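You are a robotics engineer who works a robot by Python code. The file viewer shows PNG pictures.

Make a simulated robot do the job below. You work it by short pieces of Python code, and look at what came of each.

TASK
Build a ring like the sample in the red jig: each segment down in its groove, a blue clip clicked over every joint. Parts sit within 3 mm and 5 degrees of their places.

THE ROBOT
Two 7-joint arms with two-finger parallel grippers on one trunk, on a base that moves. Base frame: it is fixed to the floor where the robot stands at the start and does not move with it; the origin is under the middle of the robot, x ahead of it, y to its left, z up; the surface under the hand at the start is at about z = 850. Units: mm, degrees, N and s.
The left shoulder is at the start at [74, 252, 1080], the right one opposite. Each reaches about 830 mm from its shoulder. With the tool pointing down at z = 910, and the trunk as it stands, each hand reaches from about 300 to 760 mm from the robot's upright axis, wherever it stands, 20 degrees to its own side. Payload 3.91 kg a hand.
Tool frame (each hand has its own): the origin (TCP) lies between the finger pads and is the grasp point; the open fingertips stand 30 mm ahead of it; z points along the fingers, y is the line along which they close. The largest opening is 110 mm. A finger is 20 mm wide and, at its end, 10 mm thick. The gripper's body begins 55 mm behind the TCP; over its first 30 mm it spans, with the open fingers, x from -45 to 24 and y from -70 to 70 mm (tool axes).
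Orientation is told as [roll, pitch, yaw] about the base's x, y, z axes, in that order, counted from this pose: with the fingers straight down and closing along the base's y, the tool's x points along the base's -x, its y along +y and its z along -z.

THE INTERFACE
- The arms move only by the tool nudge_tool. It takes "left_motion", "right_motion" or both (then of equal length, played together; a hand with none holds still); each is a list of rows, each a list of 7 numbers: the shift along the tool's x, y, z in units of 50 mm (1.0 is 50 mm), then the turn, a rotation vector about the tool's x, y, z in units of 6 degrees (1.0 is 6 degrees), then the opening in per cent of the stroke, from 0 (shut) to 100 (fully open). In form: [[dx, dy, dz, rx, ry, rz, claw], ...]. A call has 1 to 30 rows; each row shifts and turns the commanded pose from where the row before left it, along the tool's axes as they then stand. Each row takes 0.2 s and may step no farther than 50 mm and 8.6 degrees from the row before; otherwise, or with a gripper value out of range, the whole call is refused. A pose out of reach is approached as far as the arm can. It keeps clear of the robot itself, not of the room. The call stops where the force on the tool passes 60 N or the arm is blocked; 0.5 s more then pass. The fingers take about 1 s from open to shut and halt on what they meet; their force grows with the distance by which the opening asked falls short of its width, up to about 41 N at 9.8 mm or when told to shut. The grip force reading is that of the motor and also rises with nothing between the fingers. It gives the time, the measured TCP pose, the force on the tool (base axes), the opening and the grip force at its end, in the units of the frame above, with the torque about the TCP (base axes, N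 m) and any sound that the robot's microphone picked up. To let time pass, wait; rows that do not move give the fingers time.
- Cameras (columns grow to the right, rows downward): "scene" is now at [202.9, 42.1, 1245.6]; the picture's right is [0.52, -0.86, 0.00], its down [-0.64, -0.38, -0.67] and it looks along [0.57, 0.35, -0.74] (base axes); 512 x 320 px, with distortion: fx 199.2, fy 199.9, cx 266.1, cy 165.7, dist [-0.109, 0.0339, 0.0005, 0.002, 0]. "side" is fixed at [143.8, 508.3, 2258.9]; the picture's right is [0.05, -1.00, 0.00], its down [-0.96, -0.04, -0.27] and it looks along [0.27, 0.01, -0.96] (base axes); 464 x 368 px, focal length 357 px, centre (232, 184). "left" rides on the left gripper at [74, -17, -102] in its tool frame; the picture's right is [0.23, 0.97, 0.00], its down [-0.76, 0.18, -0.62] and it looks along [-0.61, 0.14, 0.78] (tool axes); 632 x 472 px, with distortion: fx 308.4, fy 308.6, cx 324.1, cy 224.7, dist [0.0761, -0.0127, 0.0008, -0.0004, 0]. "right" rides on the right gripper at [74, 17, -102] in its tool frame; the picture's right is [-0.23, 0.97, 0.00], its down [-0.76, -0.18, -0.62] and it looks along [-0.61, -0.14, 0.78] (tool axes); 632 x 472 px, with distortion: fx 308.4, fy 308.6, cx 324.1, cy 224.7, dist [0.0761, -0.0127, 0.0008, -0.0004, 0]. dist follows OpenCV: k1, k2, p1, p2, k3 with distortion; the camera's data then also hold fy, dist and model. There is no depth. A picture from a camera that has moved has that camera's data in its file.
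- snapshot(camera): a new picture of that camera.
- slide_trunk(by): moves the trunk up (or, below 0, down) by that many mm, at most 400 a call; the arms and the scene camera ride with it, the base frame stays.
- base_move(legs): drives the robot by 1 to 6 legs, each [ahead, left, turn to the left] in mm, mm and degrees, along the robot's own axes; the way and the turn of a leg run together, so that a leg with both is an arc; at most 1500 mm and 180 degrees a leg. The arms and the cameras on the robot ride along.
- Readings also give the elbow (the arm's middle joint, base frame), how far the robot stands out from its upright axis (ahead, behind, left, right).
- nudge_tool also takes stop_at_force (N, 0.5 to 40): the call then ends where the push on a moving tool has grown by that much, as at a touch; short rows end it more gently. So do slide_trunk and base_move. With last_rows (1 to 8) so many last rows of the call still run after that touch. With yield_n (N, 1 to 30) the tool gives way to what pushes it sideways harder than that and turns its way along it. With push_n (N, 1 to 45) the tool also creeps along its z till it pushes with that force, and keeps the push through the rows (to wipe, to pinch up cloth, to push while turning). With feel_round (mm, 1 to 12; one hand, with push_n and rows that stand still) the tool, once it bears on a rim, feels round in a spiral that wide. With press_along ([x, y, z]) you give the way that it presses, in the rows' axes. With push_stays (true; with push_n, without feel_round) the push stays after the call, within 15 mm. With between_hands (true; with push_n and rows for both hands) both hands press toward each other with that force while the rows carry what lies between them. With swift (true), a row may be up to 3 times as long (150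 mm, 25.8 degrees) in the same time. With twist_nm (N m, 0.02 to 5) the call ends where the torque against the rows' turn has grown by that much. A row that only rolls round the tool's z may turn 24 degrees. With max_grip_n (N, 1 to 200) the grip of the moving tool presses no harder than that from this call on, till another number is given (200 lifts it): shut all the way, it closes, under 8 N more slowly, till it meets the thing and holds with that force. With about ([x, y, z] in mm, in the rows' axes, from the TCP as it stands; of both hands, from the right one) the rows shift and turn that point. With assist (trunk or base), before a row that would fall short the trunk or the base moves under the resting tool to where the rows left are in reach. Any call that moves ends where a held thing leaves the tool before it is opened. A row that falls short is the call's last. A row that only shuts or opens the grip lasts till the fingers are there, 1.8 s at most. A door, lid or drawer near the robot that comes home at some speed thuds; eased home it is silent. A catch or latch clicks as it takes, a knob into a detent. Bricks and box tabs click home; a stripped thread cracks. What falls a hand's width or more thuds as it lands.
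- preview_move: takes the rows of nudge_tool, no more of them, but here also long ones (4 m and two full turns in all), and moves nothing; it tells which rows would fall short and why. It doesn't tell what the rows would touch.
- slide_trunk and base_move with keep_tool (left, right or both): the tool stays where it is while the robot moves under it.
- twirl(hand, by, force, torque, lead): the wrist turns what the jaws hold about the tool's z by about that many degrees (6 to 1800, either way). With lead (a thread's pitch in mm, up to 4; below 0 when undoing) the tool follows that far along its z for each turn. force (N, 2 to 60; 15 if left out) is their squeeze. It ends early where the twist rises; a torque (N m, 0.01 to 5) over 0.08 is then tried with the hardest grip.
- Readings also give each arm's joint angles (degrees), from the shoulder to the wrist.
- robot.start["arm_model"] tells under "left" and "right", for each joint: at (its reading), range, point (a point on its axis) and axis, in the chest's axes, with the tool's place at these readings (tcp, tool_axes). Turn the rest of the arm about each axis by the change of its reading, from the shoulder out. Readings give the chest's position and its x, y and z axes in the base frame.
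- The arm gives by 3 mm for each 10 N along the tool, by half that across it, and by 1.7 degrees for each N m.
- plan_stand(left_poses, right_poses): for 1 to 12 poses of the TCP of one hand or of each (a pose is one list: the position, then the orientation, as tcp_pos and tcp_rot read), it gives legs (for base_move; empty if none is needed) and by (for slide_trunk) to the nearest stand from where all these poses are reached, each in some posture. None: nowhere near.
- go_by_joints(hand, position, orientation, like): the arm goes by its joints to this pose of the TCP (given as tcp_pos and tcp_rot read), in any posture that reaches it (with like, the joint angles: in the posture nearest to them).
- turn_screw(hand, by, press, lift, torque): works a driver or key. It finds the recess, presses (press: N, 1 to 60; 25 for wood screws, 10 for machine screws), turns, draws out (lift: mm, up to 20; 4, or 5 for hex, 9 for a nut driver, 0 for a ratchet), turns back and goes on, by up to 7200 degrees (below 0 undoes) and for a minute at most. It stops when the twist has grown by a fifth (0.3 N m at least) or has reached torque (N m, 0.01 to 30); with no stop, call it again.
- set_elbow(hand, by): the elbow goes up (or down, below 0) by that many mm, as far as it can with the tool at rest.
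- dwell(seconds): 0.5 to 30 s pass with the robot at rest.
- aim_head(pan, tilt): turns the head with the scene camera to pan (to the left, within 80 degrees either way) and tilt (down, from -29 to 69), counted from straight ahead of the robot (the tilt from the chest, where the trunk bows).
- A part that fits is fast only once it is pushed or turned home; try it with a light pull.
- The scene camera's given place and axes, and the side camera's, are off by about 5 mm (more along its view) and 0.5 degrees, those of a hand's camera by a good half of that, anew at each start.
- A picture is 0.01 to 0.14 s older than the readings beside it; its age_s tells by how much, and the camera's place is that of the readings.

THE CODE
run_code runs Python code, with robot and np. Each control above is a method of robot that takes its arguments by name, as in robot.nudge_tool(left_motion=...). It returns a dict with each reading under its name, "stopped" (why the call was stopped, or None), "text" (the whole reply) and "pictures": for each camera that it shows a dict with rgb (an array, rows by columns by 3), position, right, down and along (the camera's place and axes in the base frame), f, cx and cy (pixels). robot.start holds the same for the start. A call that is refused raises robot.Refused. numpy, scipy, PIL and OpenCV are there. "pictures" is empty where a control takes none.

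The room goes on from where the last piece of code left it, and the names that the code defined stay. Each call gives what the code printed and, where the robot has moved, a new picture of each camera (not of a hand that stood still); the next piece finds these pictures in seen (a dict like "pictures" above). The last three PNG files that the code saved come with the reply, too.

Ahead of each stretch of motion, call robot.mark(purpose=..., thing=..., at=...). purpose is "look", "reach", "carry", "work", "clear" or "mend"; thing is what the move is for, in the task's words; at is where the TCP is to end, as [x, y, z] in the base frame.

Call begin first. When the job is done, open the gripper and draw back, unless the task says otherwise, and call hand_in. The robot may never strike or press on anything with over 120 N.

Request:
begin()

```text
The code runs in /workdir/runs/start0.
time_s: 0.0
left_tcp_pos: [481.9, 361.1, 1076.7]
left_tcp_rot: [0.0, 0.1, -0.1]
left_contact_force: [0.8, -0.3, 0.0]
left_ft_torque: [0.01, 0.0, 0.01]
left_width: 110.2
left_grip_force: 0.1
left_joint angles: [0.9, 128.3, 40.3, 99.3, 122.5, -88.2, 31.5]
left_elbow: [205.9, 500.8, 1262.0]
right_tcp_pos: [417.6, -112.1, 1101.1]
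right_tcp_rot: [0.0, -0.1, -0.1]
right_contact_force: [-0.2, 0.5, 0.5]
right_ft_torque: [0.0, 0.01, -0.02]
right_width: 110.1
right_grip_force: 0.0
right_joint angles: [132.4, 28.0, -65.3, 107.7, -69.7, 114.6, -93.5]
right_elbow: [371.6, -385.4, 1153.0]
trunk travel left (down, up): [-344.0, 170.0]
robot x, y, heading: [-0.3, 0.7, 0.1]
stands out: [532.0, 308.0, 581.0, 456.0]
chest position: [57.1, -0.4, 1090.8]
chest axes: [[0.8562, 0.0, -0.5166], [0.0, 1.0, 0.0], [0.5166, 0.0, 0.8562]]
head pan, tilt: [31.2, 48.0]
at 0 s; pictures: scene, right, left, side
```

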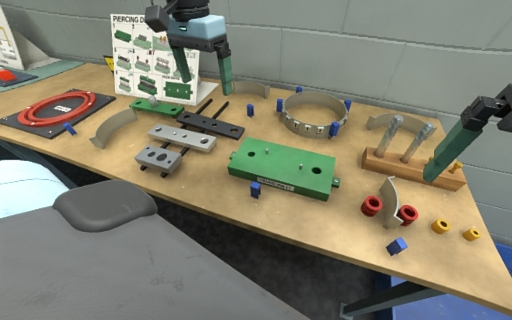

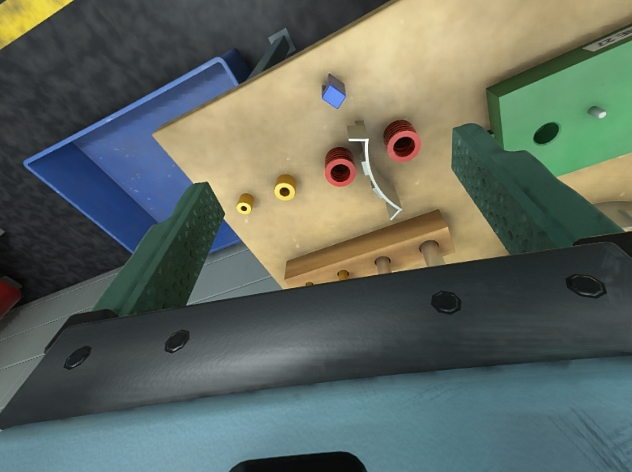

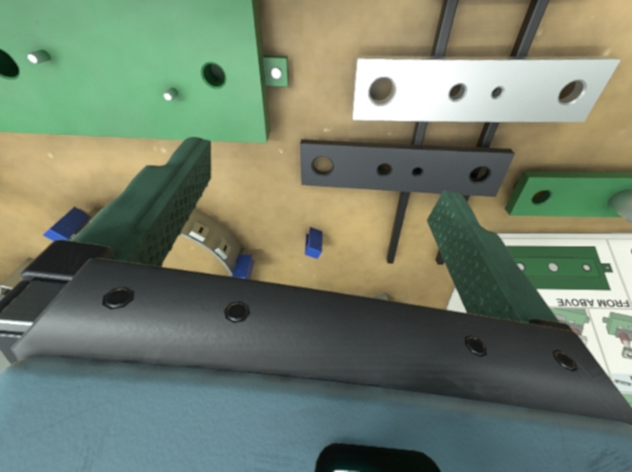

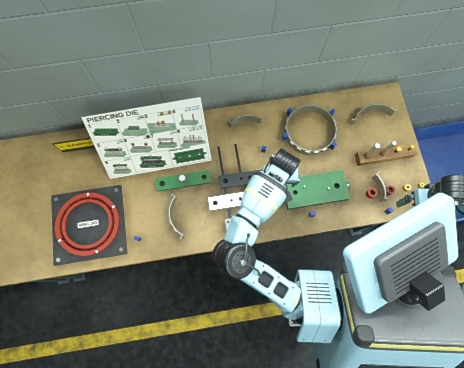

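```python
import cv2, numpy as np
from PIL import Image
print(robot.start.keys())
P=robot.start['pictures']
for k,v in P.items():
    print(k,{a:(b if a!='rgb' else b.shape) for a,b in v.items()})
def up(rgb,box=None,s=3,name='a.png'):
    im=Image.fromarray(rgb)
    if box: im=im.crop(box)
    im=im.resize((int(im.width*s),int(im.height*s)),Image.BICUBIC); im.save(name)
up(P['side']['rgb'],(20,60,464,290),4,'a.png')
up(P['scene']['rgb'],None,3.2,'b.png')
up(P['right']['rgb'],(200,40,480,280),5,'c.png')
print(robot.start['arm_model'])
print([m for m in dir(robot) if not m.startswith('_')])
```

```text
dict_keys(['stopped', 'text', 'time_s', 'left_tcp_pos', 'left_tcp_rot', 'left_contact_force', 'left_ft_torque', 'left_width', 'left_grip_force', 'left_joint angles', 'left_elbow', 'right_tcp_pos', 'right_tcp_rot', 'right_contact_force', 'right_ft_torque', 'right_width', 'right_grip_force', 'right_joint angles', 'right_elbow', 'trunk travel left (down, up)', 'robot x, y, heading', 'stands out', 'chest position', 'chest axes', 'head pan, tilt', 'pictures', 'arm_model'])
scene {'position': array([ 202.9,   42.1, 1245.6]), 'right': array([ 0.5182, -0.8553,  0.    ]), 'down': array([-0.6351, -0.3848, -0.6697]), 'along': array([ 0.5728,  0.347 , -0.7426]), 'f': 199.2, 'cx': 266.1, 'cy': 165.7, 'fy': 199.9, 'dist': array([-0.109 ,  0.0339,  0.0005,  0.002 ,  0.    ]), 'model': 'radial', 'age_s': 0.047, 'rgb': (320, 512, 3)}
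right {'position': array([ 343.5,  -94.3, 1204.4]), 'right': array([2.285e-01, 9.735e-01, 7.000e-04]), 'down': array([ 0.761 , -0.1791,  0.6236]), 'along': array([ 0.6072, -0.1419, -0.7817]), 'f': 308.4, 'cx': 324.1, 'cy': 224.7, 'fy': 308.6, 'dist': array([ 0.0761, -0.0127,  0.0008, -0.0004,  0.    ]), 'model': 'radial', 'age_s': 0.043, 'rgb': (472, 632, 3)}
left {'position': array([ 407.6,  344.7, 1178.6]), 'right': array([-2.270e-01,  9.739e-01, -1.000e-04]), 'down': array([0.7603, 0.1774, 0.6249]), 'along': array([ 0.6086,  0.1417, -0.7806]), 'f': 308.4, 'cx': 324.1, 'cy': 224.7, 'fy': 308.6, 'dist': array([ 0.0761, -0.0127,  0.0008, -0.0004,  0.    ]), 'model': 'radial', 'age_s': 0.018, 'rgb': (472, 632, 3)}
side {'position': array([ 143.8,  508.3, 2258.9]), 'right': array([ 0.0451, -0.999 ,  0.    ]), 'down': array([-0.9626, -0.0435, -0.2676]), 'along': array([ 0.2673,  0.0121, -0.9635]), 'f': 356.6, 'cx': 232.0, 'cy': 184.0, 'age_s': 0.041, 'rgb': (368, 464, 3)}
{'left': {'at': [0.89, 128.33, 40.33, 99.29, 122.54, -88.15, 31.55], 'range': [[-66.0, 170.0], [-23.0, 147.0], [-147.0, 147.0], [2.0, 144.0], [-164.0, 164.0], [-115.0, 115.0], [-172.0, 172.0]], 'point': [[20.0, 182.0, 0.0], [20.0, 252.0, 0.0], [19.0, 330.3, 61.9], [39.4, 501.0, 222.0], [116.1, 470.9, 283.4], [272.0, 361.7, 369.6], [300.4, 361.7, 322.5]], 'axis': [[0.0, -1.0, 0.0], [0.9999, 0.0, 0.0155], [0.0096, -0.7844, -0.6202], [0.6564, 0.4728, -0.5879], [-0.746, 0.5227, -0.4125], [-0.4477, -0.8523, -0.2704], [-0.5167, -0.0001, 0.8562]], 'slides': [False, False, False, False, False, False, False], 'tcp': [370.2, 361.7, 206.9], 'tool_axes': [[-0.8562, -0.0002, -0.5167], [-0.0003, 1.0, 0.0], [0.5167, 0.0001, -0.8562]]}, 'right': {'at': [132.39, 28.01, -65.3, 107.75, -69.72, 114.59, -93.5], 'range': [[-66.0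, 170.0], [-23.0, 147.0], [-147.0, 147.0], [2.0, 144.0], [-164.0, 164.0], [-115.0, 115.0], [-172.0, 172.0]], 'point': [[20.0, -182.0, 0.0], [20.0, -252.0, 0.0], [85.1, -298.9, 59.4], [238.0, -384.3, 216.0], [240.5, -301.2, 276.4], [205.7, -111.7, 357.2], [234.1, -111.6, 310.1]], 'axis': [[0.0, -1.0, 0.0], [0.6742, 0.0, -0.7385], [0.652, -0.4697, 0.5952], [-0.7575, -0.3689, 0.5387], [-0.1669, 0.9071, 0.3865], [-0.8546, 0.0624, -0.5155], [0.5166, 0.001, -0.8563]], 'slides': [False, False, False, False, False, False, False], 'tcp': [303.8, -111.5, 194.5], 'tool_axes': [[-0.8563, 0.0014, -0.5166], [0.0007, 1.0, 0.0016], [0.5166, 0.001, -0.8563]]}}
['Refused', 'start']
at 0 s; pictures: a.png, b.png, c.png
```

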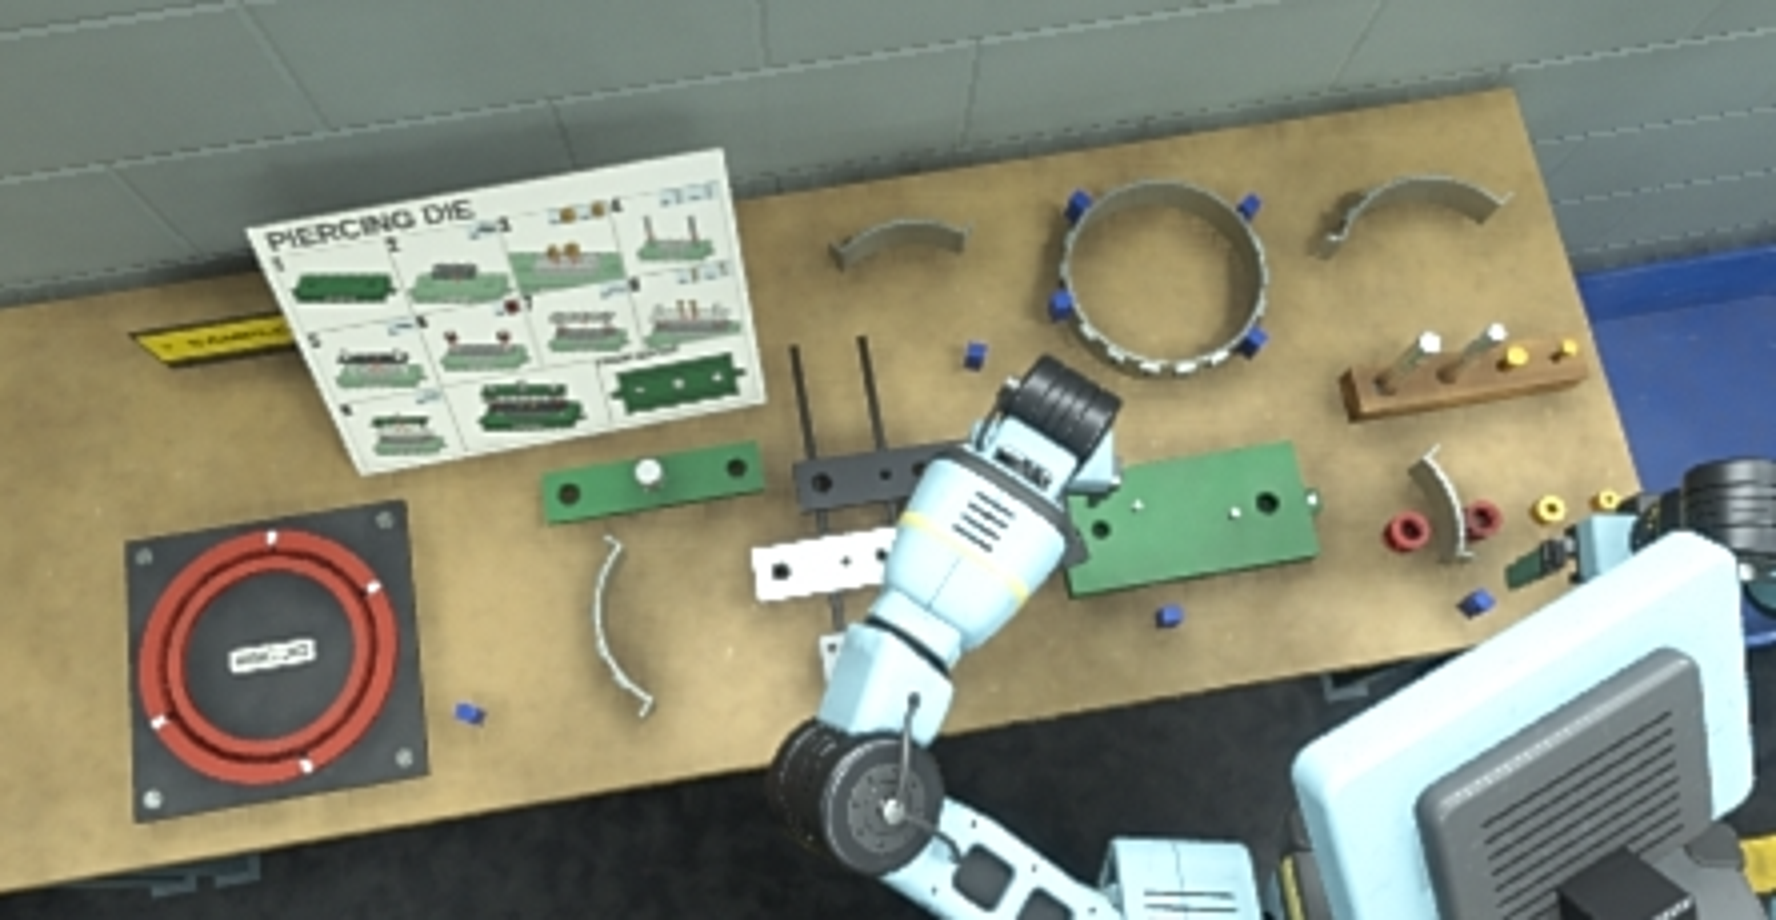

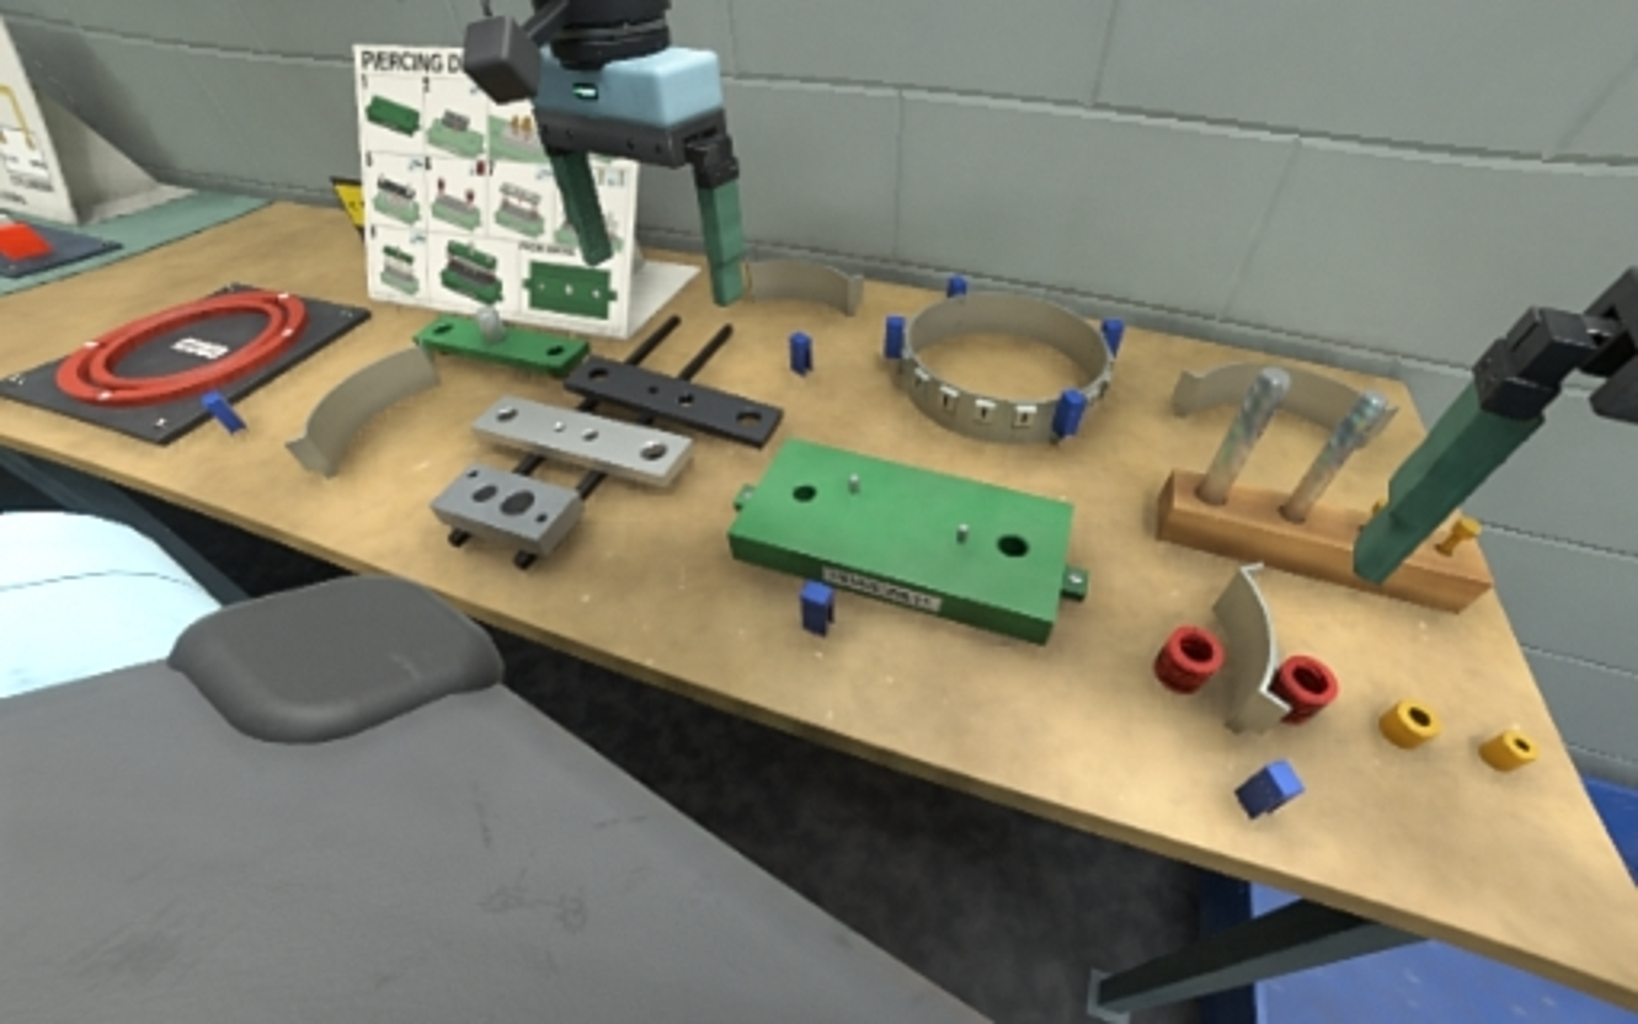

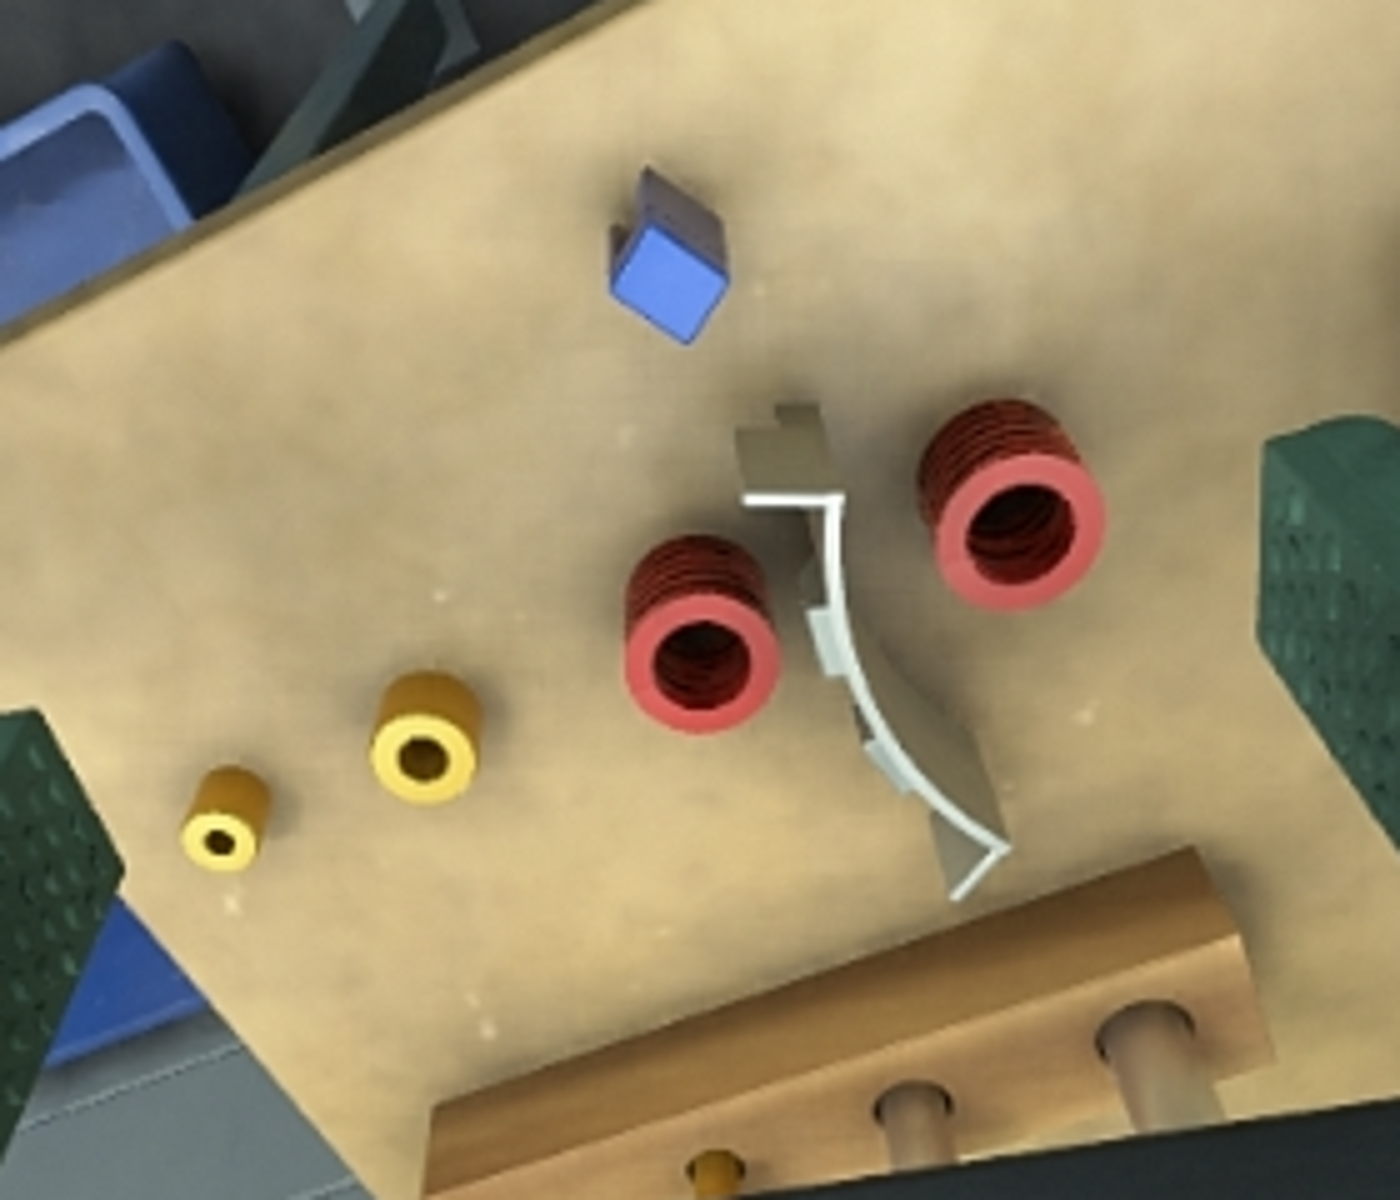

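```python
from scipy.spatial.transform import Rotation as Rot
from scipy.optimize import least_squares
def K(c): return np.array([[c['f'],0,c['cx']],[0,c.get('fy',c['f']),c['cy']],[0,0,1.]])
def D(c): return np.array(c.get('dist',np.zeros(5)),float)
def RC(c):
    M=np.array([c['right'],c['down'],c['along']],float); u,s,vt=np.linalg.svd(M); return u@vt
def ray(c,uv):
    p=cv2.undistortPointsIter(np.array(uv,float).reshape(-1,1,2),K(c),D(c),None,None,(3,100,1e-9)).reshape(-1,2)
    d=np.c_[p,np.ones(len(p))]@RC(c); return d/np.linalg.norm(d,axis=1)[:,None]
def onz(c,uv,z):
    d=ray(c,uv); o=np.array(c['position']); r=o+d*((z-o[2])/d[:,2])[:,None]
    return r[0] if np.ndim(uv)==1 else r
def proj(c,X):
    X=np.array(X,float); one=X.ndim==1; X=X.reshape(-1,3)
    q=(X-c['position'])@RC(c).T; x=q[:,0]/q[:,2]; y=q[:,1]/q[:,2]
    k1,k2,p1,p2,k3=D(c); r2=x*x+y*y; g=1+k1*r2+k2*r2**2+k3*r2**3
    u=c['f']*(x*g+2*p1*x*y+p2*(r2+2*x*x))+c['cx']; v=c.get('fy',c['f'])*(y*g+p1*(r2+2*y*y)+2*p2*x*y)+c['cy']
    r=np.c_[u,v]; return r[0] if one else r
def tri(obs):
    A=np.zeros((3,3));b=np.zeros(3)
    for c,uv in obs:
        d=ray(c,uv)[0]; M=np.eye(3)-np.outer(d,d); A+=M; b+=M@c['position']
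    X=np.linalg.solve(A,b); return X,[np.round(proj(c,X)-uv,1) for c,uv in obs]
np.set_printoptions(precision=2,suppress=True,linewidth=160)
from PIL import ImageDraw
def zoom(c,box,s,name,pts=None,lines=None,grid=10,gamma=1.0):
    rgb=c['rgb']
    if gamma!=1: rgb=(255*(rgb/255.)**gamma).astype(np.uint8)
    im=Image.fromarray(rgb).crop(box); im=im.resize((int(im.width*s),int(im.height*s)),Image.BICUBIC)
    d=ImageDraw.Draw(im)
    f=lambda p:((p[0]+.5-box[0])*s,(p[1]+.5-box[1])*s)
    if grid:
        for u in range(-(-box[0]//grid)*grid,box[2],grid):
            x=f((u,0))[0]; d.line([x,0,x,8],fill=(255,255,0)); d.text((x+2,8),str(u),fill=(255,255,0))
        for v in range(-(-box[1]//grid)*grid,box[3],grid):
            y=f((0,v))[1]; d.line([0,y,8,y],fill=(255,255,0)); d.text((10,y-5),str(v),fill=(255,255,0))
    if pts is not None:
        for p in pts:
            x,y=f(p); d.ellipse([x-2,y-2,x+2,y+2],outline=(255,0,255))
    if lines is not None:
        for L in lines: d.line([f(p) for p in L],fill=(0,255,0),width=1)
    im.save(name)
S=P['side']; 
sa=lambda x,y:(x/4+20-.5,y/4+60-.5)
sb=lambda x,y:(x/3.2-.5,y/3.2-.5)
sc=lambda x,y:(x/5+200-.5,y/5+40-.5)
for n,p,z in [('jigc',(270,657),860),('m1',(271,538),865),('m2',(374,587),865),('m3',(306,766),865),('m4',(158,721),865),('samplec',(1165,275),890),
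  ('s1',(1079,203),895),('s2',(1251,205),895),('s3',(1254,342),895),('s4',(1060,303),895),('clipA',(467,712),880),('clipB',(976,353),880),('clipC',(1170,615),880),('clipD',(1482,600),880),
  ('segA1',(618,545),890),('segA2',(649,700),890),('segB1',(840,250),890),('segB2',(965,235),890),('segC1',(1338,240),890),('segC2',(1502,203),890),('segD1',(1427,456),890),('segD2',(1460,553),890),
  ('edge1',(0,892),850),('edge2',(1400,655),850),('back',(1510,88),850),('back2',(0,310),850)]:
    print(n,onz(S,sa(*p),z))
print(tri([(S,sa(1482,600)),(P['scene'],sb(1283,778)),(P['right'],sc(670,283))]))
print(tri([(P['scene'],sb(1283,778)),(P['right'],sc(670,283))]))
print(tri([(P['scene'],sb(1243,569)),(P['right'],sc(1005,850))]))
print(tri([(P['scene'],sb(1263,690)),(P['right'],sc(838,498))]))
zoom(P['scene'],(265,75,365,150),14,'a.png')
zoom(P['left'],(30,170,350,310),5,'b.png')
zoom(S,(45,178,145,272),12,'c.png')
```

```text
jigc [ 343.3  1090.53  860.  ]
m1 [ 462.48 1105.99  865.  ]
m2 [417.11 995.68 865.  ]
m3 [ 239.02 1037.52  865.  ]
m4 [ 275.43 1187.57  865.  ]
samplec [779.1  208.69 890.  ]
s1 [855.08 299.1  895.  ]
s2 [860.92 118.26 895.  ]
s3 [706.37 119.83 895.  ]
s4 [740.51 318.42 895.  ]
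clipA [296.   884.45 880.  ]
clipB [687.43 402.65 880.  ]
clipC [421.52 206.64 880.  ]
clipD [ 450.37 -100.2   880.  ]
segA1 [465.15 752.04 890.  ]
segA2 [314.18 708.83 890.  ]
segB1 [792.19 548.08 890.  ]
segB2 [815.26 417.8  890.  ]
segC1 [827.18  26.9  890.  ]
segC2 [ 877.85 -148.2   890.  ]
segD1 [593.45 -51.4  890.  ]
segD2 [494.5  -77.58 890.  ]
edge1 [ 109.23 1316.85  850.  ]
edge2 [397.44 -27.87 850.  ]
back [1041.4  -187.15  850.  ]
back2 [ 701.26 1438.87  850.  ]
(array([ 445.88, -105.3 ,  878.38]), [array([1.2, 1.3]), array([-2.4,  0.9]), array([2.8, 7.8])])
(array([ 434.76, -103.5 ,  897.38]), [array([1. , 1.8]), array([2.8, 2. ])])
(array([576.99, -53.66, 904.16]), [array([0.1, 0.8]), array([1.1, 1.1])])
(array([478.63, -79.49, 908.94]), [array([0.5, 1.3]), array([2. , 1.6])])
at 0 s; pictures: a.png, b.png, c.png
```

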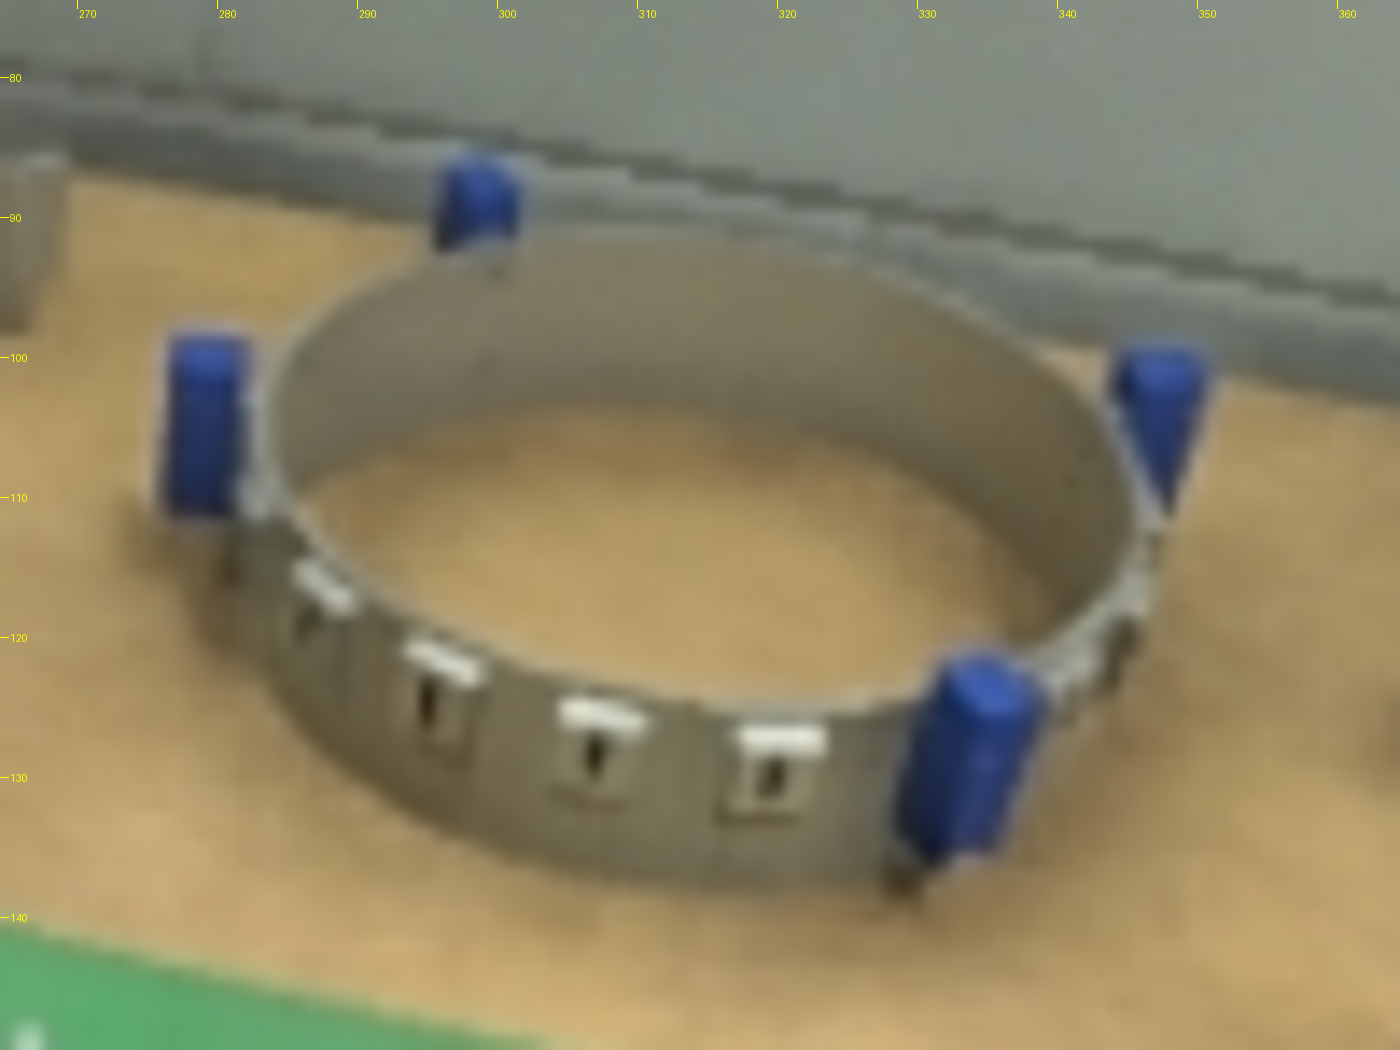

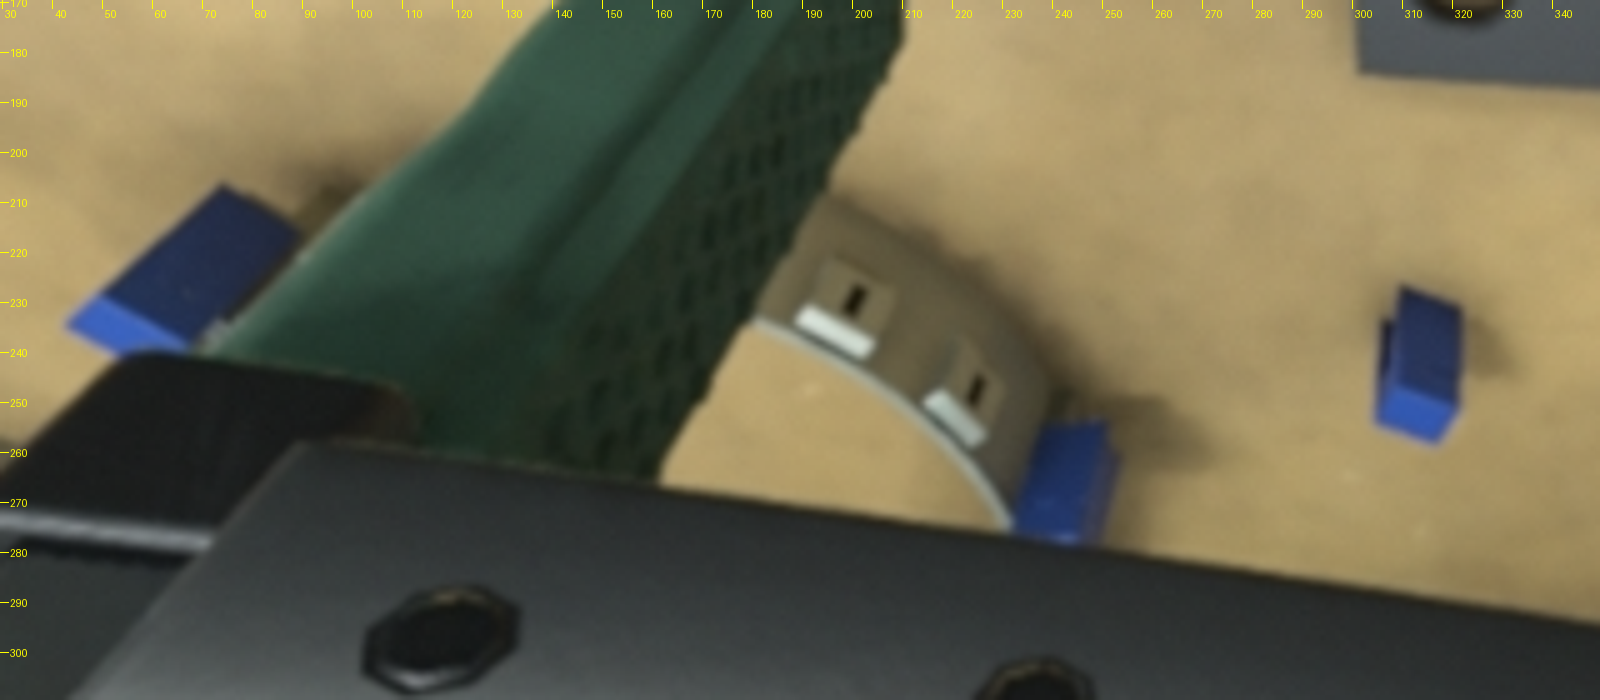

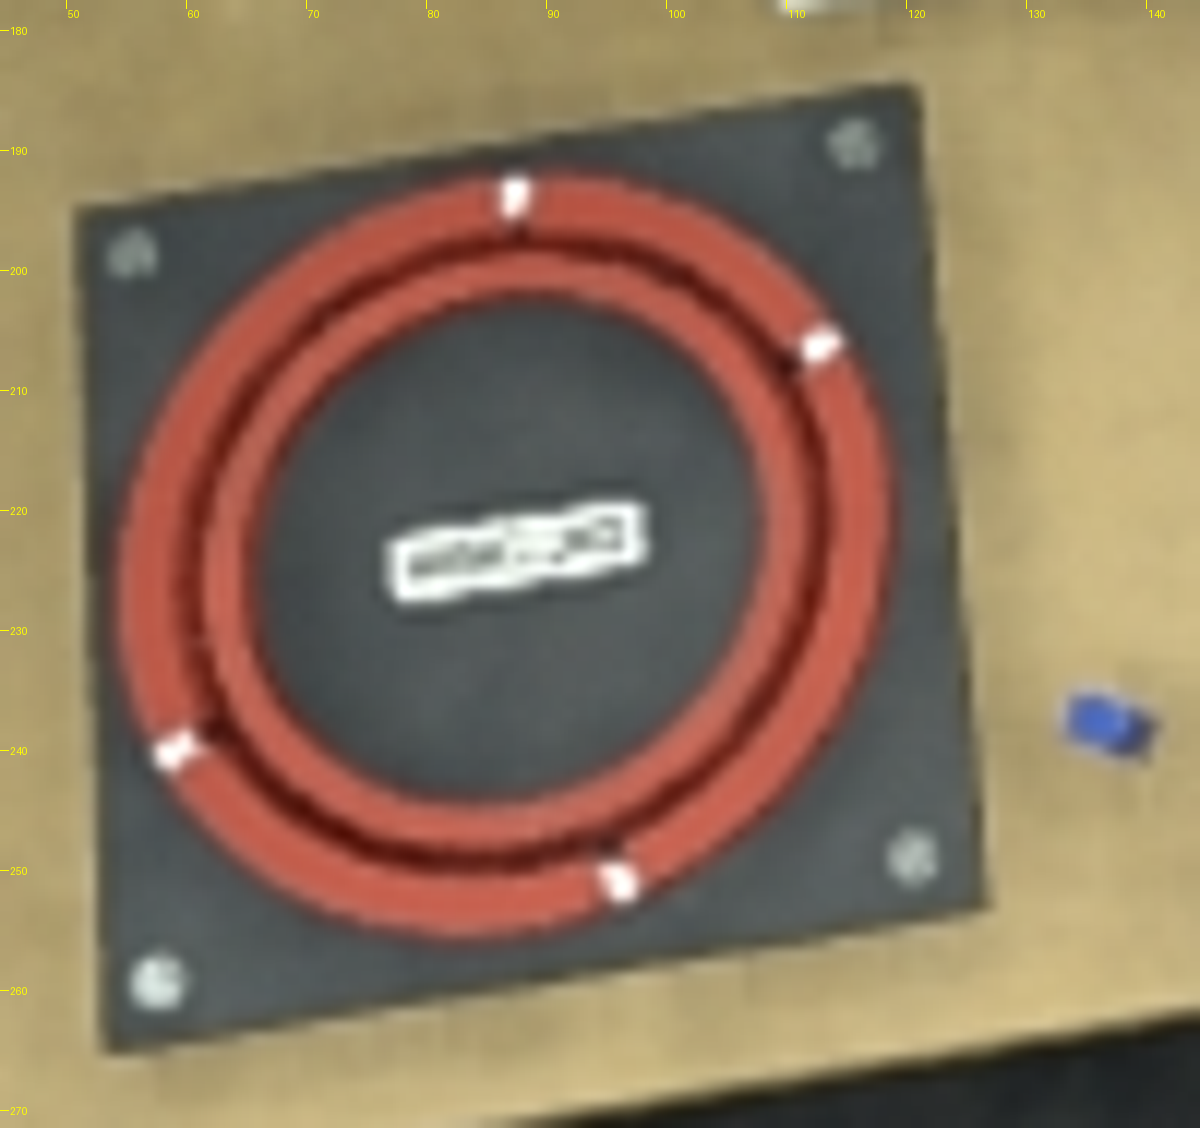

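```python
C0=P['scene']
for n,a,b in [('posterTL',(248,228),(354,45)),('posterBL',(362,475),(371,298)),('posterBR',(765,402),(627,337)),('pillar1',(1429,343),(1274,376)),('pillar2',(1497,332),(1373,401)),('knob',(649,471),(487,312)),
   ('jig1',(403,500),(371,311)),('jig2',(428,772),(160,438)),('m1',(271,538),(283,295)),('m2',(374,587),(287,332)),('m3',(306,766),(105,396)),('m4',(158,721),(91,344)),('corner',(1510,88),(1404,381)),
   ('clipA',(464,711),(211,398)),('clipB',(976,349),(800,337)),('clipC',(1172,614),(817,591)),('Cend',(1502,203),(1388,412)),('Bend',(965,233),(850,279))]:
    print(n,tri([(S,sa(*a)),(C0,sb(*b))]))
for z in (1100,1150): print('posterTR',onz(S,sa(722,150),z))
R0=np.diag([-1.,1,-1])
def Rof(rpy): return Rot.from_euler('xyz',rpy,degrees=True).as_matrix()@R0
def rpyof(R): return Rot.from_matrix(R@R0).as_euler('xyz',degrees=True)
for kw in [dict(left_poses=[[820,487,900,0,0,-80]]),dict(left_poses=[[820,487,900,0,0,100]]),dict(right_poses=[[885,-45,900,0,0,-74]]),dict(right_poses=[[885,-45,900,0,0,106]]),dict(right_poses=[[540,-76,900,0,0,14]])]:
    print(kw,robot.plan_stand(**kw))
```

```text
posterTL (array([ 681.2 , 1062.82, 1114.65]), [array([-0.3,  0.6]), array([ 0.5, -0.2])])
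posterBL (array([ 534.99, 1029.26,  850.24]), [array([-0.1,  0.3]), array([ 0.3, -0.2])])
posterBR (array([634.54, 619.32, 850.39]), [array([ 0., -0.]), array([-0.,  0.])])
pillar1 (array([ 670.04,  -17.95, 1000.39]), [array([ 0.7, -0.1]), array([-1.3,  0.1])])
pillar2 (array([685.31, -84.75, 996.9 ]), [array([ 0.8, -0.1]), array([-1.4,  0. ])])
knob (array([537.26, 725.77, 904.56]), [array([-0.1,  0.2]), array([ 0.3, -0.2])])
jig1 (array([510.06, 982.15, 854.25]), [array([-0.1,  0.2]), array([ 0.2, -0.1])])
jig2 (array([237.48, 921.49, 857.62]), [array([-0. ,  0.4]), array([ 0.5, -0.3])])
m1 (array([ 459.61, 1102.98,  872.36]), [array([-0.1,  0.3]), array([ 0.3, -0.1])])
m2 (array([413.87, 993.75, 871.18]), [array([-0.1,  0.5]), array([ 0.5, -0.3])])
m3 (array([ 236.83, 1035.68,  869.76]), [array([-0.1,  0.5]), array([ 0.6, -0.3])])
m4 (array([ 272.75, 1184.88,  870.51]), [array([-0.1,  0.6]), array([ 0.7, -0.3])])
corner (array([1044.5 , -194.12,  846.55]), [array([ 1.2, -0.1]), array([-1.6,  0. ])])
clipA (array([293.63, 885.63, 886.99]), [array([-0.1,  0.6]), array([ 0.7, -0.4])])
clipB (array([689.57, 403.22, 885.57]), [array([-0.,  0.]), array([ 0., -0.])])
clipC (array([422.28, 205.  , 881.4 ]), [array([-0.,  0.]), array([ 0., -0.])])
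Cend (array([ 877.74, -151.97,  891.46]), [array([ 1.1, -0.1]), array([-1.6, -0. ])])
Bend (array([815.55, 418.04, 894.31]), [array([ 0., -0.]), array([-0.,  0.])])
posterTR [ 786.43  653.23 1100.  ]
posterTR [ 758.71  646.98 1150.  ]
{'left_poses': [[820, 487, 900, 0, 0, -80]]} {'stopped': None, 'text': 'legs: [[225.0, 225.0, 0.0]]\nby: 0.0', 'legs': [[225.0, 225.0, 0.0]], 'by': 0.0, 'pictures': {}}
{'left_poses': [[820, 487, 900, 0, 0, 100]]} {'stopped': None, 'text': 'legs: [[225.0, 225.0, 0.0]]\nby: 0.0', 'legs': [[225.0, 225.0, 0.0]], 'by': 0.0, 'pictures': {}}
{'right_poses': [[885, -45, 900, 0, 0, -74]]} {'stopped': None, 'text': 'legs: [[300.0, 0.0, 0.0], [0.0, 0.0, 15.0]]\nby: 0.0', 'legs': [[300.0, 0.0, 0.0], [0.0, 0.0, 15.0]], 'by': 0.0, 'pictures': {}}
{'right_poses': [[885, -45, 900, 0, 0, 106]]} {'stopped': None, 'text': 'legs: [[300.0, 0.0, 0.0], [0.0, 0.0, 15.0]]\nby: 0.0', 'legs': [[300.0, 0.0, 0.0], [0.0, 0.0, 15.0]], 'by': 0.0, 'pictures': {}}
{'right_poses': [[540, -76, 900, 0, 0, 14]]} {'stopped': None, 'text': 'legs: []\nby: 0.0', 'legs': [], 'by': 0.0, 'pictures': {}}
at 0 s; pictures: scene, side
```

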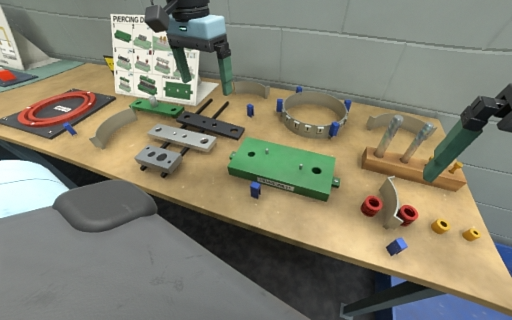

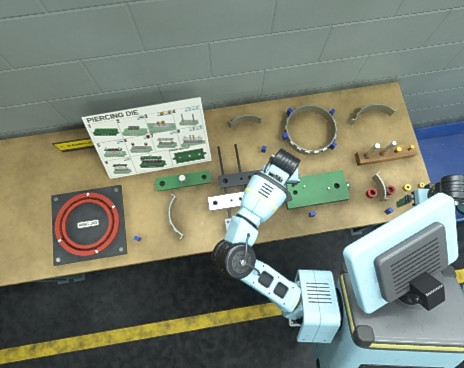

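```python
zoom(S,(230,180,464,368),6,'a.png',gamma=0.55)
zoom(S,(0,230,234,368),6,'b.png',gamma=0.55)
zoom(C0,(0,130,512,320),3,'c.png',gamma=0.5,grid=20)
print('foot',onz(C0,(345,311),0),onz(P['right'],(280,40),0),onz(S,sa(1345,685),0),onz(S,sa(205,880),0),onz(S,sa(155,890),0),onz(S,sa(257,877),0))
print('bin',tri([(P['right'],(222,59)),(C0,sb(1205,885))]),onz(P['right'],(222,59),150))
print('wall floor',onz(P['right'],(30,340),0),onz(P['right'],(85,285),0))
```

```text
foot [ 498.14 -264.63    0.  ] [ 480.96 -276.09    0.  ] [ 498.44 -261.44    0.  ] [ 120.08 1494.98    0.  ] [ 101.98 1568.81    0.  ] [ 128.08 1416.2     0.  ]
bin (array([ 385.42, -149.53,  850.54]), [array([ 56.7, -16.7]), array([34.4, 14. ])]) [ 472.14 -438.74  150.  ]
wall floor [ 1774.7  -2402.41     0.  ] [ 1392.32 -1723.05     0.  ]
at 0 s; pictures: a.png, b.png, c.png
```

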